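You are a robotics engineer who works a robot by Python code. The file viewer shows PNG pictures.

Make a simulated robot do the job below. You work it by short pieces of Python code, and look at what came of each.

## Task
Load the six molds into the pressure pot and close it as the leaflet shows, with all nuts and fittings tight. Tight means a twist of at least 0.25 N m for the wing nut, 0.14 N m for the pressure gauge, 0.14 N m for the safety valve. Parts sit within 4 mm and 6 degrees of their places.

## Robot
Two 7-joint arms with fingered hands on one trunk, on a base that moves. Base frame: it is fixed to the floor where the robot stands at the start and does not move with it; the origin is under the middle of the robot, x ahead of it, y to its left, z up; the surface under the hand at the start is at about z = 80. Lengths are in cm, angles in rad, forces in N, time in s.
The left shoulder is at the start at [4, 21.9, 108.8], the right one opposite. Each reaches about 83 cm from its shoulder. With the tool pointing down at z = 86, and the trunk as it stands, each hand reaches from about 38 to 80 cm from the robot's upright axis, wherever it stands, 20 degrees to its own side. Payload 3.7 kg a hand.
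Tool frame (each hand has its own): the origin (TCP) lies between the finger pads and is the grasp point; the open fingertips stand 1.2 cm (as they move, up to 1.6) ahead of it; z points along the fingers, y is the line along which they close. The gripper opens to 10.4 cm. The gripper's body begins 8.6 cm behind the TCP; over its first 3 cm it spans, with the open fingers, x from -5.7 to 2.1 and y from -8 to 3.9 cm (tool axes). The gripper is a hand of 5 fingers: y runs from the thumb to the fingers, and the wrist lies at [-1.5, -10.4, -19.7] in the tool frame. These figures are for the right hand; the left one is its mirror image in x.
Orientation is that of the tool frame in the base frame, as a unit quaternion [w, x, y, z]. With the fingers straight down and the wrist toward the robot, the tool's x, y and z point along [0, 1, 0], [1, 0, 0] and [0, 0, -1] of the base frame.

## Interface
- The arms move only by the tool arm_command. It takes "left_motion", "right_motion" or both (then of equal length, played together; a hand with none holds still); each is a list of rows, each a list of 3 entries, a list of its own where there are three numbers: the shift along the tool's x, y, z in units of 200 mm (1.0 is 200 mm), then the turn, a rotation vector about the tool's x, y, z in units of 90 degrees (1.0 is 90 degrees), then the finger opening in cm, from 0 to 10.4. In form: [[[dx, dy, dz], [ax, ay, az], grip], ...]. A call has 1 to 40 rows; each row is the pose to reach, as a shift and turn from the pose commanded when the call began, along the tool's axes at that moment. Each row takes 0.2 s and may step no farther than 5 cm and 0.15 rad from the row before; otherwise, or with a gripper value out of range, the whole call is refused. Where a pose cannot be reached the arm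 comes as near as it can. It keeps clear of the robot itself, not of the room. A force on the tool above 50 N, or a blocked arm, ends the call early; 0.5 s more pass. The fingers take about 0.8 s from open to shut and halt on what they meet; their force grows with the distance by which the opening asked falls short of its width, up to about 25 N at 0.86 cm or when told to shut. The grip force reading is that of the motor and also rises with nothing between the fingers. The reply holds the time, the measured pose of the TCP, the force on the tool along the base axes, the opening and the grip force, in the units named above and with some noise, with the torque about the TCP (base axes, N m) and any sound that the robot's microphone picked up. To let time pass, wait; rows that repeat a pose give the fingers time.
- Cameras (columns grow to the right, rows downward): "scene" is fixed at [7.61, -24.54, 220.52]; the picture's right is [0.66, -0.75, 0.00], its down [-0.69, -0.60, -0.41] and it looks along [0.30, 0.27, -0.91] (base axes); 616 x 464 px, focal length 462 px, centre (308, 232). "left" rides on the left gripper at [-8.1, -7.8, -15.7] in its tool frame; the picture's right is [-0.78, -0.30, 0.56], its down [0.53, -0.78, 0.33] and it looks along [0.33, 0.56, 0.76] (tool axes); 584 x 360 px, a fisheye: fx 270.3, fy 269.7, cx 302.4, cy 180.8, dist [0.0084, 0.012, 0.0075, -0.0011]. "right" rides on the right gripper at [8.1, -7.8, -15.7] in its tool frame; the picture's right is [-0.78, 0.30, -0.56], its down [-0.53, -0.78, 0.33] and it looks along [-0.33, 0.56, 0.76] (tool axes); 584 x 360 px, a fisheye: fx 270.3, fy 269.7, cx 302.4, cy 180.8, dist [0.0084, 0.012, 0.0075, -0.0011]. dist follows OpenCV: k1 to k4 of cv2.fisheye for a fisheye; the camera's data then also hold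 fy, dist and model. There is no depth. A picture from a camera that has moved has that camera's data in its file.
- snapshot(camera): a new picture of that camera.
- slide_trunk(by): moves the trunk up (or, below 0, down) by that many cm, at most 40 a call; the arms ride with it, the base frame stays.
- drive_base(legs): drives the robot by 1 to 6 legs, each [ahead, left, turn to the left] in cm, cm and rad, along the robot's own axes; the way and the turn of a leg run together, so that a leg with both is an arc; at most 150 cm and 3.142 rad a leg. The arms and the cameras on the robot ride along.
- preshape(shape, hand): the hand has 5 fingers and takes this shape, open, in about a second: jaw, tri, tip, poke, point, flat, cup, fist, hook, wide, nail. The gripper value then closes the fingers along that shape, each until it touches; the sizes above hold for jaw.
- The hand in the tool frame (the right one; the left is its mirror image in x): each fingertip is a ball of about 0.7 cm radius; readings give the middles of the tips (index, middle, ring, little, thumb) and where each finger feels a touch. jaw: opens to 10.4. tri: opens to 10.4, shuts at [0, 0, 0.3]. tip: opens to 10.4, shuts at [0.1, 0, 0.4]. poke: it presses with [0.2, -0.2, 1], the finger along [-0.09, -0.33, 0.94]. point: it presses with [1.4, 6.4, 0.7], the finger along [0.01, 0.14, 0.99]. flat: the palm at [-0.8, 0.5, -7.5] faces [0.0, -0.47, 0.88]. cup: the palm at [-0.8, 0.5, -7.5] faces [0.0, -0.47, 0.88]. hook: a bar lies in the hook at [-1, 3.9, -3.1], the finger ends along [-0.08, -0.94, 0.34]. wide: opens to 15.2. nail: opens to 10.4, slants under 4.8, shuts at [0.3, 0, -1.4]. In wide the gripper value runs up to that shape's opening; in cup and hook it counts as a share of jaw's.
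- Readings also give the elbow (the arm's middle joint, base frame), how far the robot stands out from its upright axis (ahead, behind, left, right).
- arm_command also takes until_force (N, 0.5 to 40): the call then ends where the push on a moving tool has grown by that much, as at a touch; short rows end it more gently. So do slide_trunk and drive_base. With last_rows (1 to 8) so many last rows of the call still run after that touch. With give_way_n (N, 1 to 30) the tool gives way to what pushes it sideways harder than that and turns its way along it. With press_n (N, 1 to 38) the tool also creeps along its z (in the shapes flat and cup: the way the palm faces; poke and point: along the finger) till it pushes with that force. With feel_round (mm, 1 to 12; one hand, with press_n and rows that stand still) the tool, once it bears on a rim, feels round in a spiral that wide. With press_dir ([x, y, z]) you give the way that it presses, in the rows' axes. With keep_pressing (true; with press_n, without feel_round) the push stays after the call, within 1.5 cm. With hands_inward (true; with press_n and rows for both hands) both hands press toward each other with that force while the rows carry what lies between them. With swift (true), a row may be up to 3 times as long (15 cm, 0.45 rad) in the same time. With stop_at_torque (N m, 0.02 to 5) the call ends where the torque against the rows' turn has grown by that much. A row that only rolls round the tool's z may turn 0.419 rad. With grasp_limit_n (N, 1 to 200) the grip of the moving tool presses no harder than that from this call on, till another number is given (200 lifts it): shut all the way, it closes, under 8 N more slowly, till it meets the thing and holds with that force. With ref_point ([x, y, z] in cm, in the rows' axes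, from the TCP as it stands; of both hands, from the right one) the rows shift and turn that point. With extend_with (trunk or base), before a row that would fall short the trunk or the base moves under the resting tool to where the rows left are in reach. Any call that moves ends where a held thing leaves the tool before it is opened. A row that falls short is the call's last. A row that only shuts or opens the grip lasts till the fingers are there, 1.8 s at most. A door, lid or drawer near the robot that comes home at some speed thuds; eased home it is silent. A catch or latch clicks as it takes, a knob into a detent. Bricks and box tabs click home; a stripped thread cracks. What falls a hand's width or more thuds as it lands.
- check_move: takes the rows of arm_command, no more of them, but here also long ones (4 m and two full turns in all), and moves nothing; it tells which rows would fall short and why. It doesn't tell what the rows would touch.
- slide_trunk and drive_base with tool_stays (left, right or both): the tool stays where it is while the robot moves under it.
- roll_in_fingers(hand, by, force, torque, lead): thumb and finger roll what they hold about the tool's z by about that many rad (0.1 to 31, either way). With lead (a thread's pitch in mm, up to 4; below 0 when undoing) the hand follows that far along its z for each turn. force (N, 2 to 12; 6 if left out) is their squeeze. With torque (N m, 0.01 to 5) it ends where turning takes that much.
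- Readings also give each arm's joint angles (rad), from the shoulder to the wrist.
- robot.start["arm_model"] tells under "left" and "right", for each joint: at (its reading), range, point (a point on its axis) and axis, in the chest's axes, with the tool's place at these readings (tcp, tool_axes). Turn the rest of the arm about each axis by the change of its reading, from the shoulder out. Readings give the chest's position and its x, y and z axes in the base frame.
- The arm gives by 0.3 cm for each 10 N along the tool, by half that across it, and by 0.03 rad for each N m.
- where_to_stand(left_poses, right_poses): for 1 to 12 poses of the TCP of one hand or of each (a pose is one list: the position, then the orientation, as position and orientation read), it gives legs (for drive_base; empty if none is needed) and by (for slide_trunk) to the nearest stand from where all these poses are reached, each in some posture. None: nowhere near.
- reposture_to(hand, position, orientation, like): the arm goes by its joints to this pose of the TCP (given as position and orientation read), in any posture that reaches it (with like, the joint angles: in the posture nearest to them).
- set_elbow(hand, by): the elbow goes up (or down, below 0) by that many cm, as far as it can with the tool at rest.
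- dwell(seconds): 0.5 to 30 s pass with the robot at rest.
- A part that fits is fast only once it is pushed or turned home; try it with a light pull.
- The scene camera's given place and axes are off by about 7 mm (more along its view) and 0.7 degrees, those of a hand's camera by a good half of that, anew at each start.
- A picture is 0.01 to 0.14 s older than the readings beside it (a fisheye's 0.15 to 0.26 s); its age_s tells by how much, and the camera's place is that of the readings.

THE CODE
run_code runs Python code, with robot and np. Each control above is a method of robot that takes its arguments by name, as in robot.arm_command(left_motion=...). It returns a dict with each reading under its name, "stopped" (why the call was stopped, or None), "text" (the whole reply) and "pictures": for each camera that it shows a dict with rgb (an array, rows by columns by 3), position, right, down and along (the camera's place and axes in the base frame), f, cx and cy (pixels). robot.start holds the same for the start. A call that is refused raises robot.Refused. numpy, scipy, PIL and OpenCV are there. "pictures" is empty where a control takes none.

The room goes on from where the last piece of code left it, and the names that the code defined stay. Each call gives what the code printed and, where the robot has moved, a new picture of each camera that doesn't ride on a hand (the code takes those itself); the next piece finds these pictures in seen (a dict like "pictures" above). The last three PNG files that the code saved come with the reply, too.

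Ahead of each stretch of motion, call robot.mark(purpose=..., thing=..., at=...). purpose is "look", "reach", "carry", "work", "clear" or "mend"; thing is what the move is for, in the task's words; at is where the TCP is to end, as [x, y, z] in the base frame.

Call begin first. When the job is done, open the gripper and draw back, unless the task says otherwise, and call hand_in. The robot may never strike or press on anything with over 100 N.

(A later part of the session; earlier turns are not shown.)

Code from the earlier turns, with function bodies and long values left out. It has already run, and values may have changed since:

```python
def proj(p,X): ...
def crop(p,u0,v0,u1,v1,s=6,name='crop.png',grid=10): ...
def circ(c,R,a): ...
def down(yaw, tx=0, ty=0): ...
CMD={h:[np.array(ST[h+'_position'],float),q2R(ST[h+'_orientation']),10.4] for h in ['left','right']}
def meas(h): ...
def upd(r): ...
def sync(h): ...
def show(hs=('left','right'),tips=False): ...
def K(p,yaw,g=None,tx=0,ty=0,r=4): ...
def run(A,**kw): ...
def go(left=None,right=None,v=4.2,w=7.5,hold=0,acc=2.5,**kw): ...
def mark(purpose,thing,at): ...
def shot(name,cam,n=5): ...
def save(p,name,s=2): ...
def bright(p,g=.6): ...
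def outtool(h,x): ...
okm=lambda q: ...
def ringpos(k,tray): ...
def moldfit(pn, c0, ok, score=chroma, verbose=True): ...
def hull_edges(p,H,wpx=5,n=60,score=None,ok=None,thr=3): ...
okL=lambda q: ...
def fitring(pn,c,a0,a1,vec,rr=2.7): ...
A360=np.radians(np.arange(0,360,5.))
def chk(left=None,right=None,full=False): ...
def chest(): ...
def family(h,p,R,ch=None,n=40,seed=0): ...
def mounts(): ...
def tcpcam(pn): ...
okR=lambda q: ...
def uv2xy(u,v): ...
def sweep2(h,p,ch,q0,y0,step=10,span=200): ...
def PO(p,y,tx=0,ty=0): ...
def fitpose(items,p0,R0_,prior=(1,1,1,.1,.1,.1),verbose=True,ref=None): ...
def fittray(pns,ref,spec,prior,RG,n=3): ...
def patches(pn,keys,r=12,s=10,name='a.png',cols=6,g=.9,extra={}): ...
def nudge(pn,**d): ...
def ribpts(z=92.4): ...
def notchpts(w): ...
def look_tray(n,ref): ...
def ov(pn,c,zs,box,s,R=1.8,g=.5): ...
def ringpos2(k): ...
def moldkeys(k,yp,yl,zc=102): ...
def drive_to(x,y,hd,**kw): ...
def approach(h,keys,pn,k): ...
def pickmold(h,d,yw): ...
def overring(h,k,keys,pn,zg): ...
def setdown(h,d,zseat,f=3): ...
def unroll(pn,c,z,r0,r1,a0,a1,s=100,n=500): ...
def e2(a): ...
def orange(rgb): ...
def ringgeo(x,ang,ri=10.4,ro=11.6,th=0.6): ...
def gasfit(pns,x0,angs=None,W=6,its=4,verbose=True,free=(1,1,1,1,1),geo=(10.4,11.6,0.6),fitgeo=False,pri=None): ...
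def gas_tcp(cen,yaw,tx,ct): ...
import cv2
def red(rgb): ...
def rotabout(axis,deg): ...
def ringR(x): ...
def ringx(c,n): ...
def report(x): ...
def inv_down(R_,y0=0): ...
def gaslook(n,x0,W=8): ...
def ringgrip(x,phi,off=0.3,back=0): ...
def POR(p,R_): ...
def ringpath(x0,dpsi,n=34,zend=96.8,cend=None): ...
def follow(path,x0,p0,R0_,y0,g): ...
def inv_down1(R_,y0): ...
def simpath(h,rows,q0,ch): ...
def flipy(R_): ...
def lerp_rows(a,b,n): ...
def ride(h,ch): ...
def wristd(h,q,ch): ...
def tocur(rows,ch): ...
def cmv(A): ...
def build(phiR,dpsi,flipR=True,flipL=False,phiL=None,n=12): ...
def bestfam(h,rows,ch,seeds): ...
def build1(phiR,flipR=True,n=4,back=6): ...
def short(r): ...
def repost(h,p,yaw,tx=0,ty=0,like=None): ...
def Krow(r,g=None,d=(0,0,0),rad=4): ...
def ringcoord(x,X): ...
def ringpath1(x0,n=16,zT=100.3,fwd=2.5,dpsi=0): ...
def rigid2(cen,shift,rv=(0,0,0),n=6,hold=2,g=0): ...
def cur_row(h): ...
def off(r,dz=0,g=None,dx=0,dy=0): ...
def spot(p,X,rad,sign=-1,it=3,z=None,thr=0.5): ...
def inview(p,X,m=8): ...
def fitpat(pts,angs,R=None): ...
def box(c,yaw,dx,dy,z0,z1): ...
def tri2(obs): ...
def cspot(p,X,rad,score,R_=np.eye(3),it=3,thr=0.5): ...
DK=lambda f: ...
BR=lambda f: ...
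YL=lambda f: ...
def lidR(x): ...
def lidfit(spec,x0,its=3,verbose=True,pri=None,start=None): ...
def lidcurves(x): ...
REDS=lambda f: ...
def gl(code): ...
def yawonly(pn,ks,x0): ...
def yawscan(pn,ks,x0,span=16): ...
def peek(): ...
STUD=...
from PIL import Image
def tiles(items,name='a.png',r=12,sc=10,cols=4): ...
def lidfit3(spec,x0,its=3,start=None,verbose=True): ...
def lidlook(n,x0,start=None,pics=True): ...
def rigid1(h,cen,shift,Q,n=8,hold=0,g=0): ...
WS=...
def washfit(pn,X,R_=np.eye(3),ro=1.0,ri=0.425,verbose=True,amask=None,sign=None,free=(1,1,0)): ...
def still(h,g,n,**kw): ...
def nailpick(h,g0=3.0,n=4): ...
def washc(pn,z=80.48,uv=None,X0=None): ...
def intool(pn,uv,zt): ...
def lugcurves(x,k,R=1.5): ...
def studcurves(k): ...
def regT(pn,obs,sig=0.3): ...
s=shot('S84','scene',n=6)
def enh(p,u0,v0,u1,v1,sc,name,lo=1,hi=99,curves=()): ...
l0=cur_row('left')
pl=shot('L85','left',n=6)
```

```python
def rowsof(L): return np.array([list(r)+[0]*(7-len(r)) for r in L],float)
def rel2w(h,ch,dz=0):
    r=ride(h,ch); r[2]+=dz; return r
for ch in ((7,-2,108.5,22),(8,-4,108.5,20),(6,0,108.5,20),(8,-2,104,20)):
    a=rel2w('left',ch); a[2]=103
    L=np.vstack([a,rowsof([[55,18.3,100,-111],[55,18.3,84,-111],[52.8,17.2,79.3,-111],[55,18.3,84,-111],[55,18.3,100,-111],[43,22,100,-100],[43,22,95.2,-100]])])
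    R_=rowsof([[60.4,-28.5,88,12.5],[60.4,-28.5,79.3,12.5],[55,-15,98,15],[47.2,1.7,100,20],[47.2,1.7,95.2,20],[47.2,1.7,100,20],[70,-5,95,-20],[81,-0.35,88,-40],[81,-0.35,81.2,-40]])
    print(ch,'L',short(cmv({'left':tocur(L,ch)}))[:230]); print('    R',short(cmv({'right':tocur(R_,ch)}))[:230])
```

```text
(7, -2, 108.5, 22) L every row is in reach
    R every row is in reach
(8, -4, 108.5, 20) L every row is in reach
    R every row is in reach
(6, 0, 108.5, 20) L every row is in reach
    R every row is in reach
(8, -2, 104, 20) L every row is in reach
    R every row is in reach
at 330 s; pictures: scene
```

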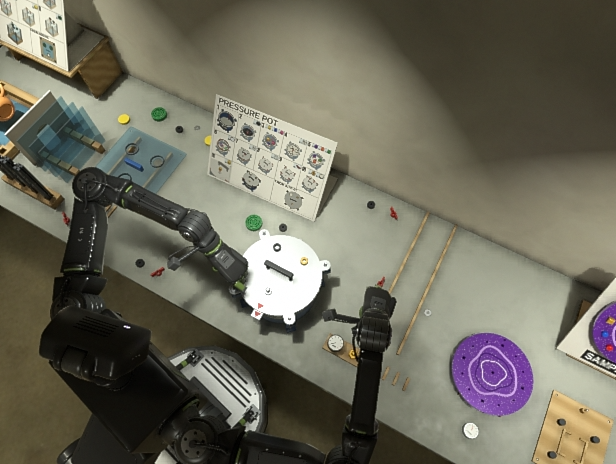

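```python
mark('reach','washer',[52.8,17.2,79.4])
go(left=[K([26.1,18.6,99],-88,3.2,r=2),K([30,24,103],-110,3.2)])
drive_to(6,0,20)
show()
pl=shot('L86','left'); p=shot('R86','right'); s=shot('S86','scene')
save(pl,'a.png',2); save(p,'b.png',2)
```

```text
t 334.1 stopped: None | base [5.96, -0.11, 0.344] chest z 108.76
left p [ 40.73  21.91 102.88] ypt [-89.8   0.1   0.2] cmd-p [0. 0. 0.] F [-0.4, 0.0, 0.1] T [0.03, -0.02, -0.03] w 3.15 gf 0.0 q [ 1.82  0.72 -1.46  1.7   2.29 -1.4  -0.88] elb [18.46, 48.0, 115.17]
right p [ 65.84 -11.72 104.03] ypt [44.2  0.2 -0.2] cmd-p [0. 0. 0.] F [-0.3, -1.0, -0.7] T [-0.01, 0.0, 0.01] w 4.95 gf 0.1 q [ 1.74  1.1  -1.3   1.64 -1.55  1.35 -3.  ] elb [41.27, -39.88, 112.08]
at 334 s; pictures: scene, a.png, b.png
```

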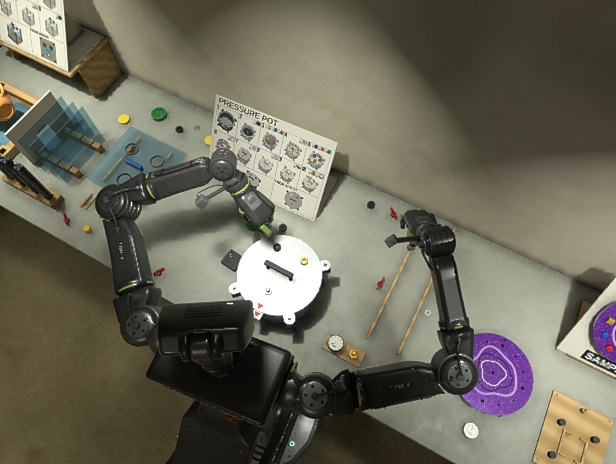

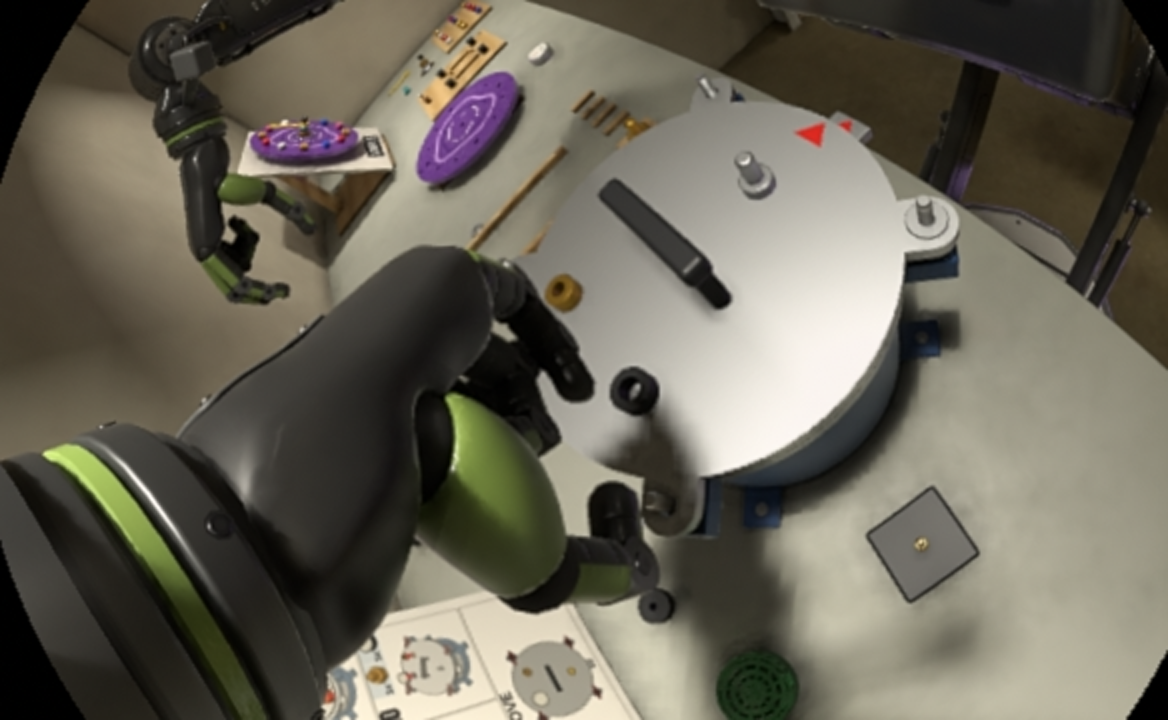

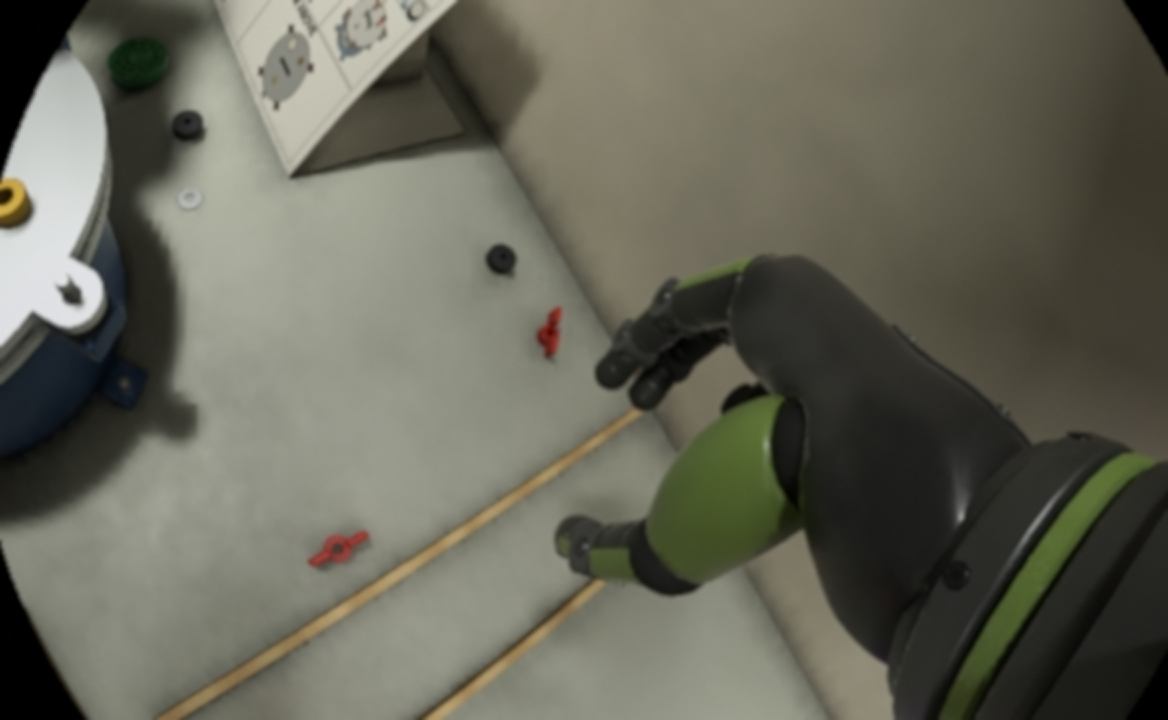

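```python
mark('reach','washer',[60.4,-28.6,79.4])
upd(robot.preshape(shape='nail',hand='right')); CMD['right'][2]=10.4
WS['W3']=np.array([60.72,-28.55,80.3]); WS['W1']=np.array([52.56,17.1,80.3])
NM={'left':np.array([-0.26,-0.05,0]),'right':np.array([0.26,-0.05,0])}
t1=WS['W1']-down(-111)@NM['left']; t3=WS['W3']-down(12.5)@NM['right']
kl=[K([54.5,18.4,101],-111,3.2,r=5),K([55,18.3,85.5],-111,3.2,r=1.5),K([t1[0],t1[1],81.8],-111,3.2)]
kr=[K([61.5,-26,94],15,3.6,r=6),K([t3[0],t3[1],81.8],12.5,3.2)]
print(chk(left=kl,right=kr))
mark('reach','washer',[t1[0],t1[1],79.4])
go(left=kl,right=kr,v=3.5,hold=2); show(tips=True)
pl=shot('L87','left'); p=shot('R87','right'); s=shot('S87','scene')
crop(bright(pl),200,120,420,320,5,'a.png'); crop(bright(p),200,120,420,320,5,'b.png'); crop(s,225,150,345,270,7,'c.png')
```

```text
ok 11
t 338.5 stopped: None | base [5.95, -0.11, 0.344] chest z 108.47
left p [52.69 16.82 81.9 ] ypt [-110.8    0.1   -0.2] cmd-p [ 0.09  0.14 -0.1 ] F [0.3, -0.4, -0.2] T [-0.01, 0.02, 0.0] w 3.15 gf 0.1 q [ 1.44  0.19 -1.57  0.95  2.13 -1.47 -1.58] elb [30.1, 36.27, 104.72]
  tips [[-0.17, 2.38, -1.47], [0.82, -0.49, -4.83], [2.49, -0.67, -5.62], [3.6, -0.8, -6.24], [-0.22, -2.46, -1.46]]
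right p [ 60.74 -28.72  81.78] ypt [12.8  0.2  0.1] cmd-p [ 0.09 -0.07  0.02] F [0.6, 1.2, -0.8] T [0.03, -0.01, 0.05] w 3.21 gf 0.1 q [ 1.32  1.64 -1.57  1.99 -2.06  0.8  -2.44] elb [28.01, -49.55, 108.61]
  tips [[0.15, 2.28, -1.4], [-0.86, -0.41, -4.69], [-2.45, -0.69, -5.47], [-3.57, -0.78, -6.22], [0.21, -2.41, -1.6]]
  >> left_mean force: [-0.24, -0.04, -0.09]
  >> right_mean force: [0.42, 0.13, -0.3]
  >> left joints allow a turn about the tool's z of: [0.873, -1.222]
  >> right joints allow a turn about the tool's z of: [5.76, -0.175]
at 338 s; pictures: scene, a.png, b.png, c.png
```

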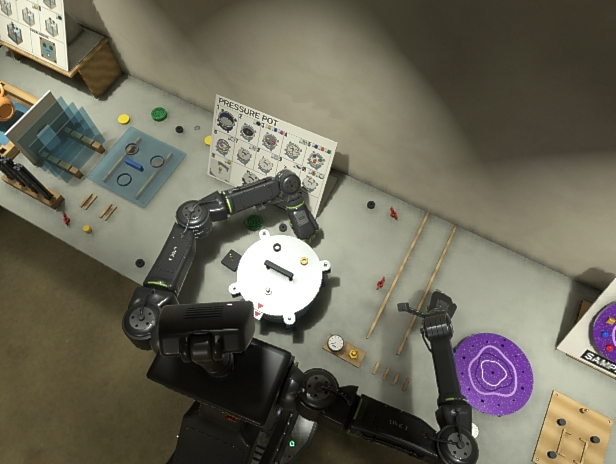

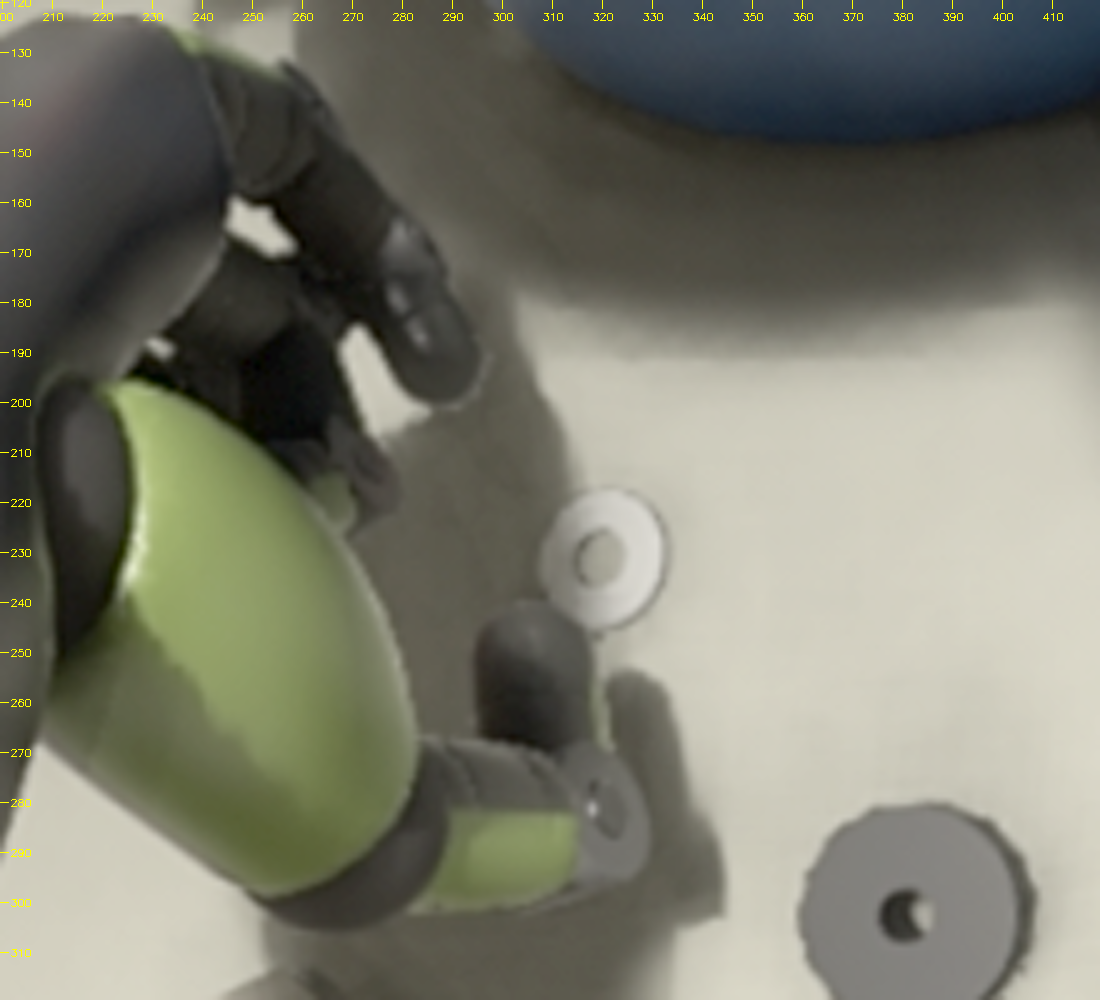

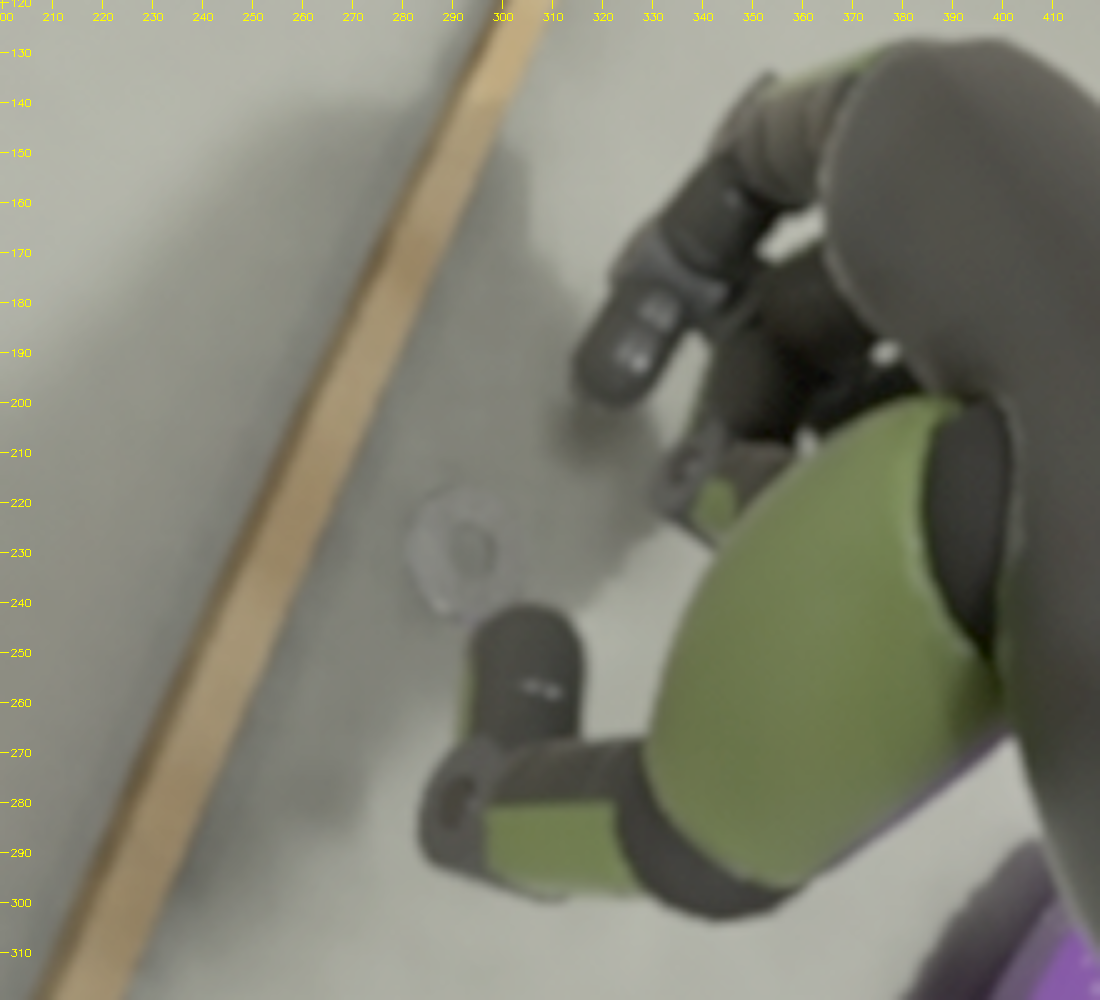

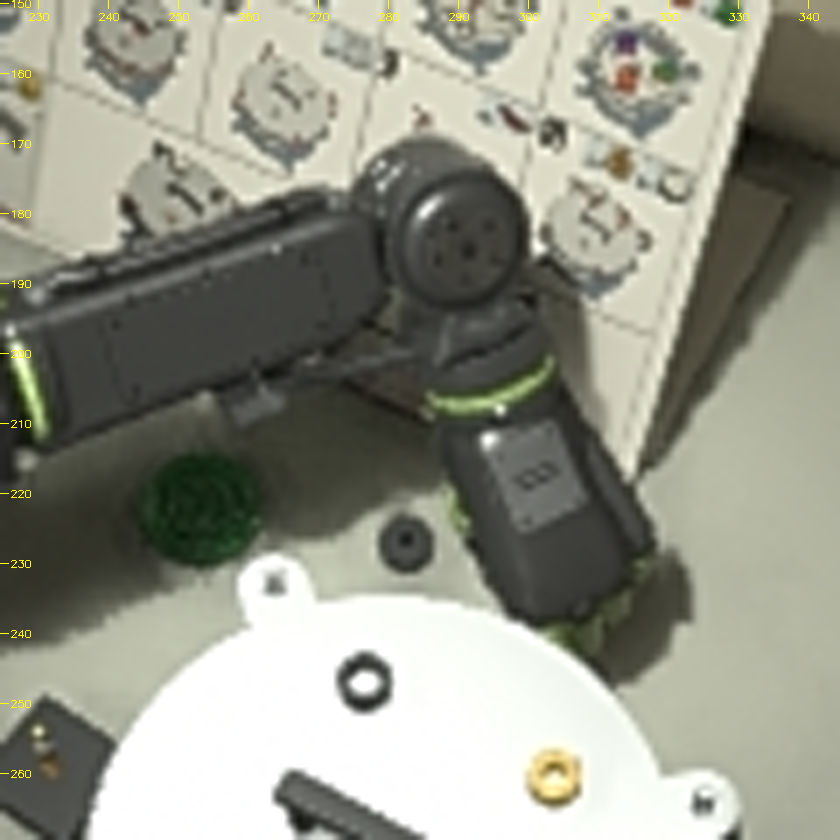

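```python
def nail_down(h,pn,uv,ztop=80.2):
    P=meas(h)[0]; w=intool(pn,uv,P[2]-ztop); Rm=CMD[h][1]; d=Rm@np.r_[(w-NM[h])[:2],0]; print(h,'washer in tool',w.round(2),'shift',d.round(2))
    l0=cur_row(h); dz=ztop-0.35-P[2]
    rows=[off(l0,dz*0.3,None,d[0]*.7,d[1]*.7),off(l0,dz*0.7,None,d[0],d[1]),off(l0,dz,None,d[0],d[1])]+[off(l0,dz-0.14*k,None,d[0],d[1]) for k in range(1,9)]
    run({h:np.array(rows)},until_force=2.5); show(h,True)
nail_down('left','L87',(320,231))
nail_down('right','R87',(292.7,229.7))
pl=shot('L88','left',n=3); p=shot('R88','right',n=6)
enh(pl,260,180,350,270,10,'a.png'); enh(p,265,180,355,270,10,'b.png')
```

```text
left washer in tool [-0.14 -0.15  1.7 ] shift [0.15 0.05 0.  ]
t 340.9 stopped: stopped in row 8 (left hand): the force on the tool changed by as much as was asked; the commanded pose now lies on the row's line, as far along as the tool got | base [5.95, -0.11, 0.344] chest z 108.42
left p [53.04 16.92 79.3 ] ypt [-110.8    0.1   -0.2] cmd-p [0. 0. 0.] F [-0.5, 0.7, 1.4] T [-0.02, -0.01, 0.01] w 3.2 gf 0.0 q [ 1.41  0.17 -1.6   0.9   2.14 -1.44 -1.64] elb [30.67, 35.58, 103.41]
  tips [[-0.17, 2.38, -1.47], [0.82, -0.49, -4.83], [2.49, -0.67, -5.62], [3.6, -0.8, -6.24], [-0.22, -2.46, -1.46]]
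  >> left_touch: [[-0.6, 1.83, -0.71], -, -, -, -]
  >> left joints allow a turn about the tool's z of: [0.698, -1.222]
  >> stopped in row 8 (left hand): the force on the tool changed by as much as was asked; the commanded pose now lies on the row's line, as far along as the tool got
right washer in tool [-0.15  0.02  1.6 ] shift [ 0.16 -0.38  0.  ]
t 343.6 stopped: stopped in row 10 (right hand): the force on the tool changed by as much as was asked; the commanded pose now lies on the row's line, as far along as the tool got | base [5.95, -0.11, 0.344] chest z 108.45
right p [ 60.98 -29.02  79.33] ypt [12.8  0.1  0.3] cmd-p [0. 0. 0.] F [-0.6, 0.0, 1.8] T [0.0, -0.01, 0.0] w 3.18 gf 0.0 q [ 1.28  1.62 -1.6   1.96 -2.12  0.73 -2.41] elb [28.43, -48.96, 108.27]
  tips [[0.15, 2.28, -1.4], [-0.86, -0.41, -4.69], [-2.5, -0.71, -5.64], [-3.57, -0.78, -6.22], [0.04, -2.41, -1.52]]
  >> left_touch: [[-0.52, 1.97, -0.64], -, -, -, -]
  >> right_touch: [[0.59, 1.87, -0.67], -, -, -, -]
  >> right joints allow a turn about the tool's z of: [5.76, -0.175]
  >> stopped in row 10 (right hand): the force on the tool changed by as much as was asked; the commanded pose now lies on the row's line, as far along as the tool got
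at 344 s; pictures: scene, a.png, b.png
```

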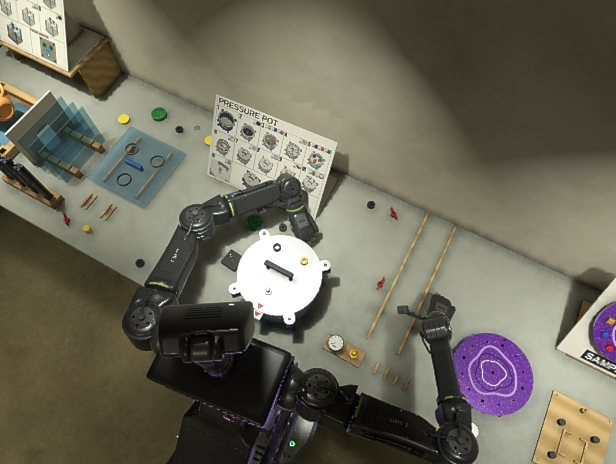

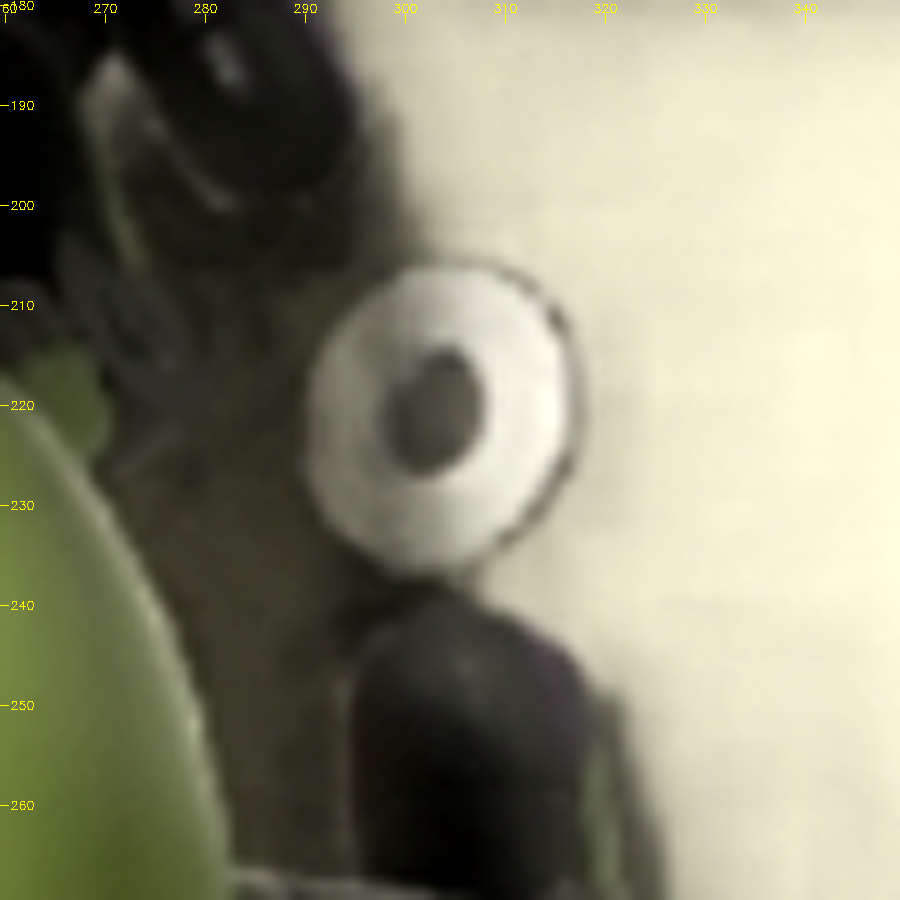

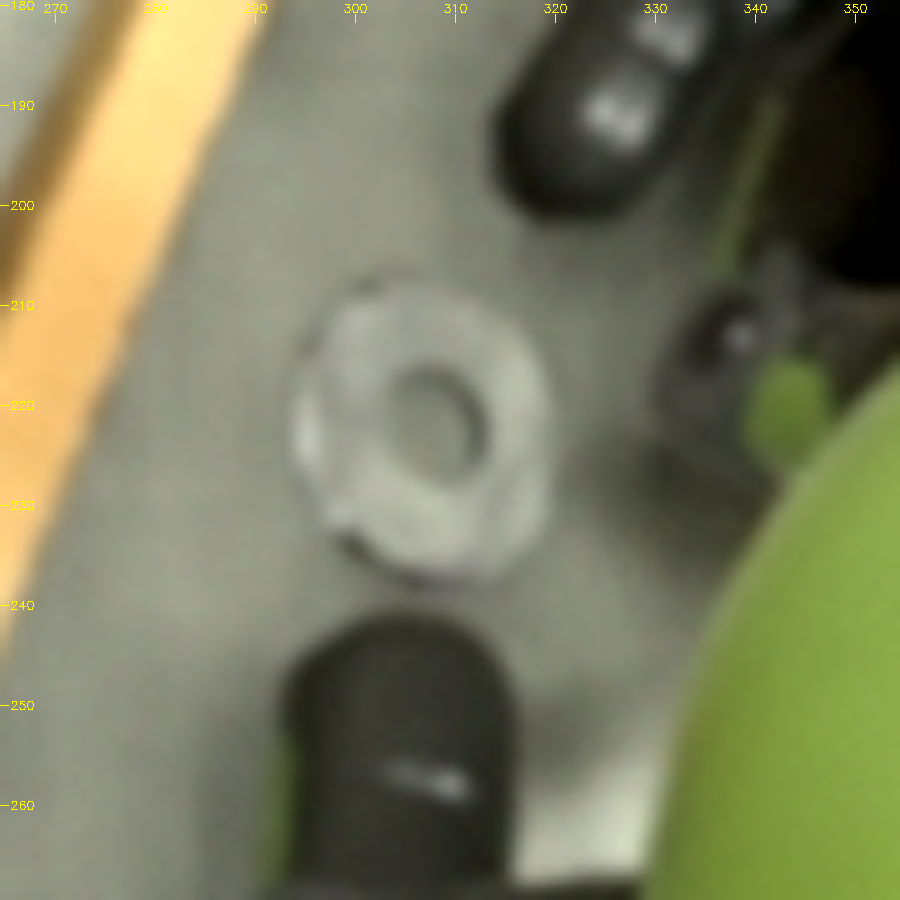

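```python
print(intool('L88',(303,220.7),-0.85),intool('R88',(307.7,222.3),-0.85))
def still2(g,n,**kw):
    row=[[[0,0,0],[0,0,0],float(g)]]*n
    r=upd(robot.arm_command(left_motion=row,right_motion=row,**kw))
    for h in ('left','right'): sync(h); CMD[h][2]=g
    return r
still2(3.2,4,press_n=3); show(tips=False)
still2(0,2,press_n=3,grasp_limit_n=5); show(tips=True)
mark('carry','washer',[42.9,21.9,95.3])
run({h:np.array([off(cur_row(h),z,0) for z in (0.8,1.6,2.4,3.0,3.2,3.2)]) for h in ('left','right')}); show(tips=True)
pl=shot('L89','left',n=3); p=shot('R89','right',n=6)
enh(pl,260,180,350,270,10,'a.png'); enh(p,265,180,355,270,10,'b.png')
```

```text
[-0.36 -0.01 -0.85] [ 0.12 -0.05 -0.85]
t 344.9 stopped: None | base [5.95, -0.11, 0.344] chest z 108.45
left p [53.03 16.88 79.28] ypt [-110.9   -0.2   -0.2] cmd-p [0. 0. 0.] F [-1.2, -1.0, 2.5] T [-0.06, 0.04, 0.01] w 3.21 gf 0.0 q [ 1.4   0.17 -1.57  0.9   2.11 -1.46 -1.63] elb [30.5, 35.57, 103.17]
right p [ 60.78 -29.07  79.39] ypt [12.8 -0.   0.2] cmd-p [0. 0. 0.] F [-0.4, 1.2, 2.8] T [0.04, -0.02, 0.02] w 3.18 gf 0.1 q [ 1.28  1.62 -1.6   1.96 -2.12  0.72 -2.41] elb [28.43, -48.96, 108.27]
  >> left_mean force: [-0.06, -0.5, 2.04]
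  >> left_touch: [[-0.59, 1.93, -0.68], -, -, -, -]
  >> right_mean force: [0.13, 0.73, 2.75]
  >> right_touch: [[0.5, 1.88, -0.58], -, -, -, -]
  >> left joints allow a turn about the tool's z of: [0.524, -1.222]
  >> right joints allow a turn about the tool's z of: [5.76, -0.175]
t 346.2 stopped: None | base [5.95, -0.11, 0.344] chest z 108.45
left p [53.06 16.92 79.29] ypt [-110.9   -0.    -0.2] cmd-p [0. 0. 0.] F [0.8, -0.3, 3.1] T [0.02, 0.06, -0.02] w 1.47 gf 5.3 q [ 1.4   0.17 -1.57  0.9   2.11 -1.45 -1.63] elb [30.58, 35.39, 103.23]
  tips [[-0.35, 1.39, -1.38], [0.76, -0.46, -4.92], [2.61, -0.76, -5.69], [3.65, -0.86, -6.34], [-0.26, -1.7, -1.48]]
right p [ 60.89 -29.1   79.4 ] ypt [12.8  0.1  0.2] cmd-p [0. 0. 0.] F [-0.8, -0.4, 3.1] T [0.01, -0.02, 0.01] w 1.43 gf 4.7 q [ 1.28  1.62 -1.6   1.96 -2.12  0.72 -2.41] elb [28.43, -48.96, 108.27]
  tips [[0.27, 1.41, -1.31], [-0.99, -0.34, -4.88], [-2.47, -0.73, -5.66], [-3.54, -0.88, -6.27], [0.22, -1.71, -1.56]]
  >> left_mean force: [0.17, -0.55, 3.17]
  >> left_touch: [[-0.32, 0.94, -0.7], -, -, -, [-0.2, -1.23, -0.73]]
  >> right_mean force: [0.33, -0.32, 3.4]
  >> right_touch: [[0.33, 0.97, -0.66], -, -, -, [0.14, -1.15, -0.76]]
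  >> left joints allow a turn about the tool's z of: [0.524, -1.222]
  >> right joints allow a turn about the tool's z of: [5.76, -0.175]
t 347.6 stopped: None | base [5.95, -0.11, 0.344] chest z 108.45
left p [52.97 16.84 82.25] ypt [-110.9   -0.    -0.2] cmd-p [0.09 0.08 0.24] F [0.1, 0.0, 0.8] T [-0.01, 0.01, 0.0] w 1.4 gf 4.8 q [ 1.44  0.19 -1.54  0.94  2.11 -1.49 -1.58] elb [30.12, 36.0, 104.54]
  tips [[-0.24, 1.36, -1.25], [0.8, -0.27, -5.69], [2.47, -0.53, -6.4], [3.75, -0.55, -6.88], [-0.31, -1.63, -1.4]]
right p [ 60.84 -29.11  82.62] ypt [12.8  0.3  0.2] cmd-p [ 0.05  0.01 -0.02] F [0.9, -0.1, 0.1] T [-0.01, -0.02, -0.01] w 1.33 gf 5.0 q [ 1.31  1.65 -1.54  1.99 -2.03  0.81 -2.48] elb [27.54, -49.59, 108.82]
  tips [[0.27, 1.41, -1.31], [-0.92, -0.29, -5.7], [-2.57, -0.56, -6.25], [-3.65, -0.62, -6.93], [0.32, -1.64, -1.52]]
  >> left_touch: [[-0.25, 0.85, -0.75], -, -, -, [-0.21, -1.18, -0.62]]
  >> right_touch: [[0.09, 1.02, -0.69], -, -, -, [0.09, -1.08, -0.61]]
  >> left joints allow a turn about the tool's z of: [0.698, -4.538]
  >> right joints allow a turn about the tool's z of: [5.76, -0.175]
at 348 s; pictures: scene, a.png, b.png
```

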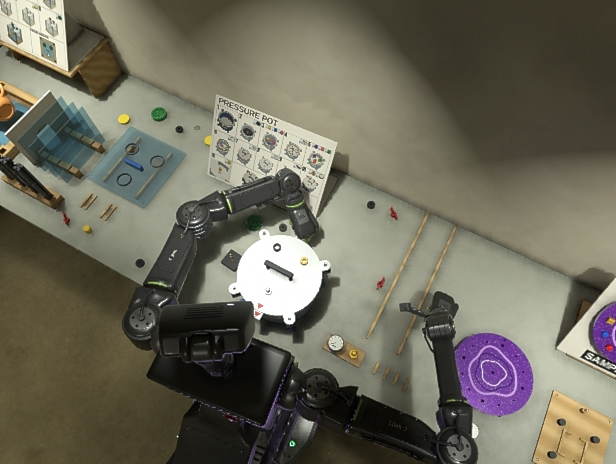

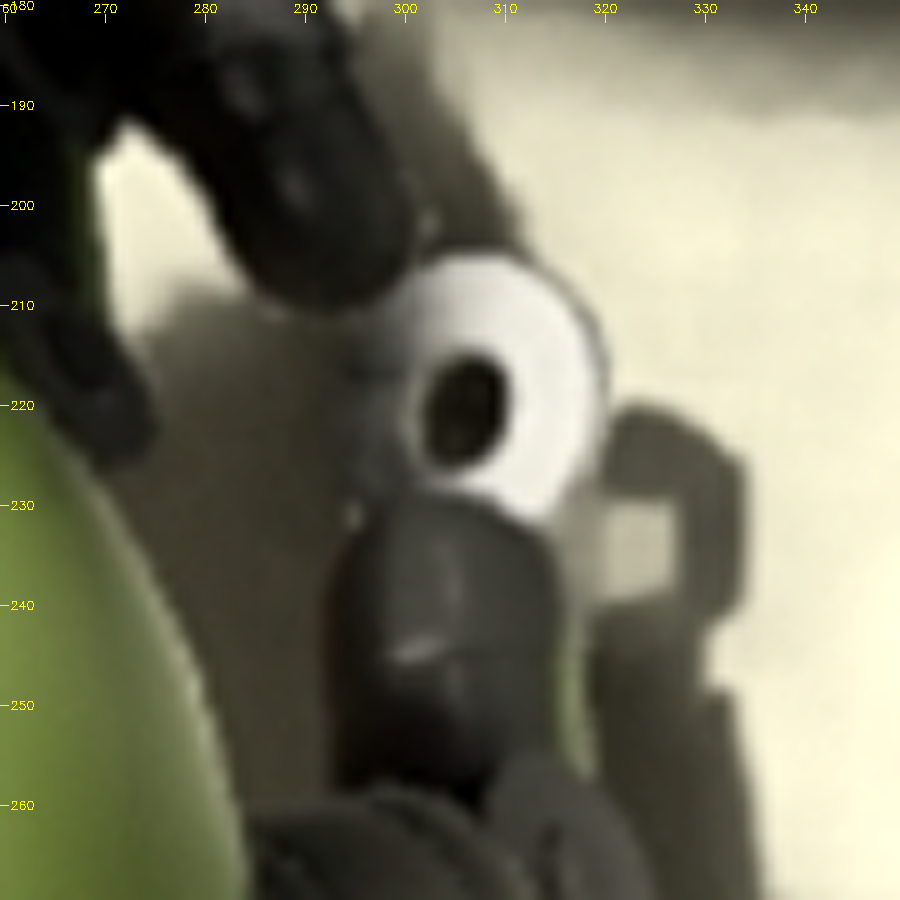

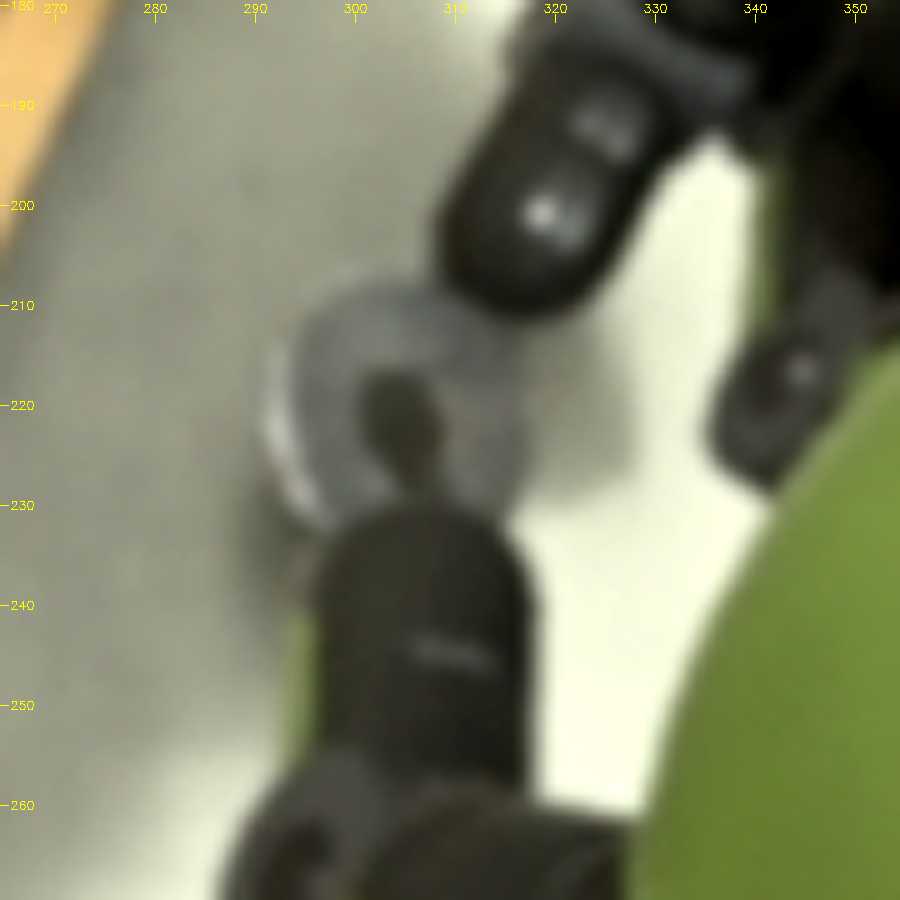

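```python
WTL=intool('L89',(306,220.6),-0.72); WTR=intool('R89',(304.6,222.3),-0.72); print(WTL,WTR)
tl=STUD['FL']-down(-100)@WTL+[0,0,0.85]; tr=STUD['FR']-down(20)@WTR+[0,0,0.85]
kl=[K([55,18.3,86],-111,0,r=1.5),K([54.5,18.5,99.5],-108,0,r=4),K(tl+[0.8,-0.2,2.2],-100,0,r=1.5),K(tl,-100,0)]
kr=[K([57,-20,96],14,0,r=8),K(tr+[0.3,-1,2.2],20,0,r=1.5),K(tr,20,0)]
print(chk(left=kl,right=kr))
go(left=kl,right=kr,v=3.2,hold=3); show(tips=True)
pl=shot('L90','left',n=8); p=shot('R90','right',n=8); s=shot('S90','scene',n=6)
save(pl,'a.png',2); save(p,'b.png',2); crop(s,225,190,365,320,7,'c.png')
```

```text
[-0.51 -0.05 -0.72] [ 0.29 -0.11 -0.72]
ok 13
t 352.5 stopped: None | base [5.95, -0.11, 0.344] chest z 108.73
left p [43.18 21.82 96.96] ypt [-100.    -0.1   -0.3] cmd-p [0.01 0.   0.22] F [0.2, 0.2, -0.1] T [0.02, 0.01, 0.0] w 1.4 gf 4.9 q [ 1.67  0.62 -1.45  1.57  2.23 -1.46 -1.11] elb [21.67, 46.43, 111.61]
  tips [[-0.24, 1.36, -1.25], [0.8, -0.27, -5.69], [2.47, -0.53, -6.4], [3.75, -0.55, -6.88], [-0.25, -1.7, -1.41]]
right p [47.33  1.84 97.  ] ypt [20.2  0.1 -0.2] cmd-p [ 0.05 -0.1   0.18] F [-0.2, 0.7, -0.2] T [0.0, 0.0, 0.02] w 1.33 gf 4.8 q [ 1.67  0.76 -1.34  2.34 -1.96  1.72 -1.65] elb [46.85, -30.53, 111.39]
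  tips [[0.27, 1.41, -1.31], [-0.92, -0.29, -5.7], [-2.57, -0.56, -6.25], [-3.65, -0.62, -6.93], [0.32, -1.64, -1.52]]
  >> left_mean force: [0.18, -0.06, -0.05]
  >> left_touch: [[-0.2, 0.87, -0.82], -, -, -, [-0.34, -1.11, -0.71]]
  >> right_mean force: [-0.07, -0.02, -0.1]
  >> right_touch: [[0.19, 0.94, -0.64], -, -, -, [0.13, -1.09, -0.71]]
  >> left joints allow a turn about the tool's z of: [1.92, -4.363]
  >> right joints allow a turn about the tool's z of: [5.236, -1.047]
at 352 s; pictures: scene, a.png, b.png, c.png
```

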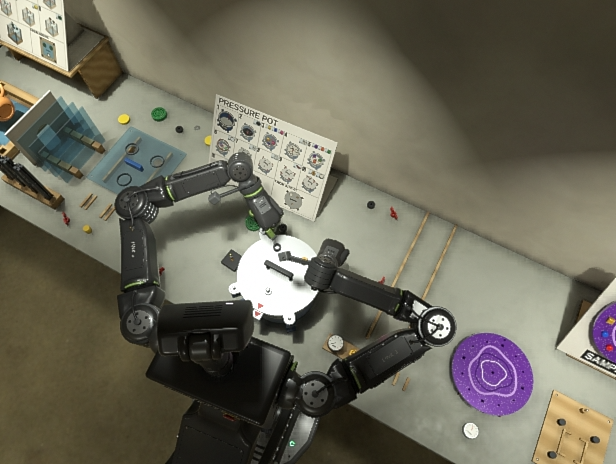

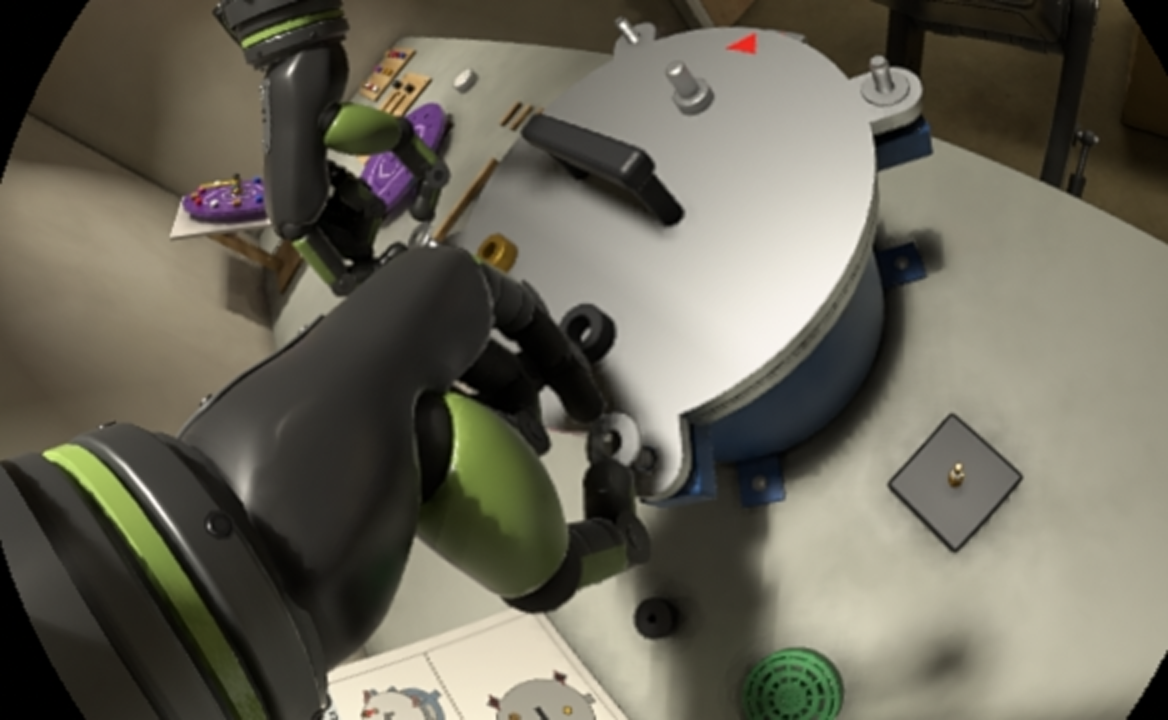

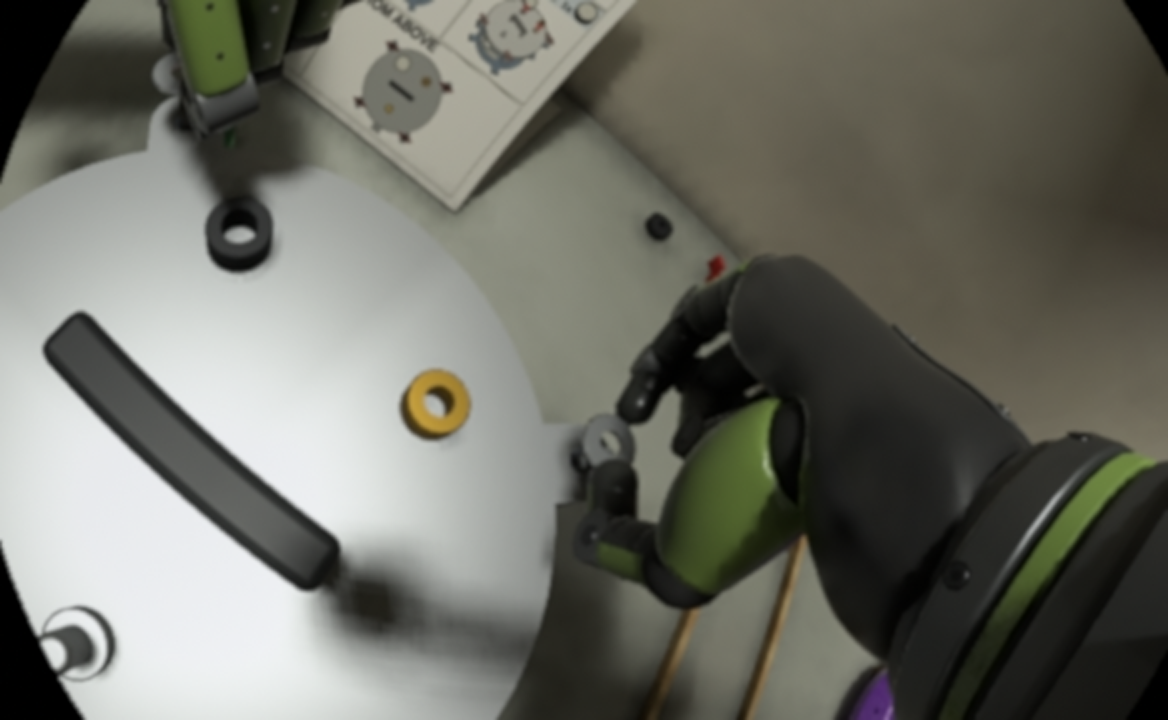

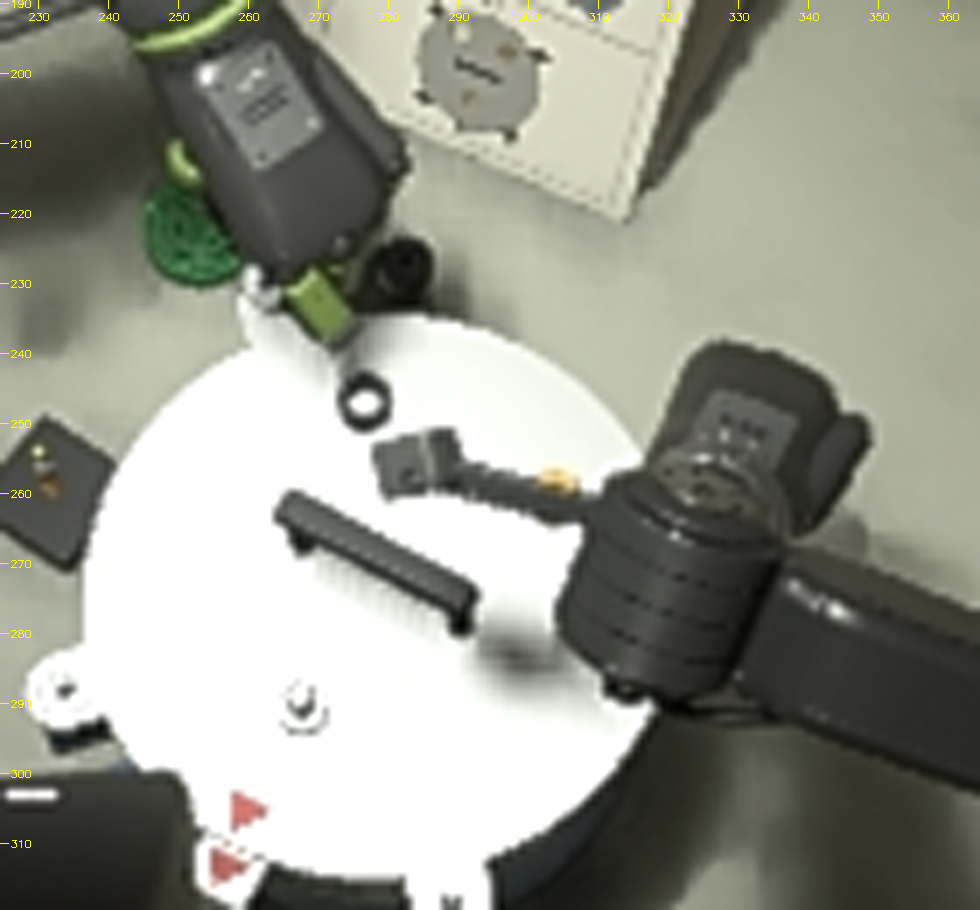

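```python
LMK=dict(brass=np.array([44.0,7.33,96.33]),black=np.array([41.95,16.1,96.33]),vent=np.array([30.6,8.85,98.0]),tri=np.array([26.12,7.95,95.2]))
def mcurves(k,X=None):
    if k in STUD:
        X=STUD[k] if X is None else X; return [circ(X,0.3,A360[::8]),circ(X-[0,0,1.85],0.39,A360[::8])]
    X=LMK[k] if X is None else X
    if k=='brass': return [circ(X,0.48,A360[::6]),circ(X,1.1,A360[::4])]
    if k=='black': return [circ(X,0.66,A360[::6]),circ(X,1.2,A360[::4])]
    if k=='vent': return [circ(X,0.4,A360[::6]),circ(np.r_[X[:2],95.75],1.0,A360[::4])]
    return [X[None]]
def lm(k): return STUD[k] if k in STUD else LMK[k]
its=[(pn,lm(k),mcurves(k)) for pn,ks in (('L90',('brass','black','vent','NL','NR','FL')),('R90',('brass','black','vent','FR','FL')),('L86',('brass','black','vent','NL','FL'))) for k in ks]
tiles(its,r=22,sc=6,cols=4)
```

```text
at 352 s; pictures: a.png
```

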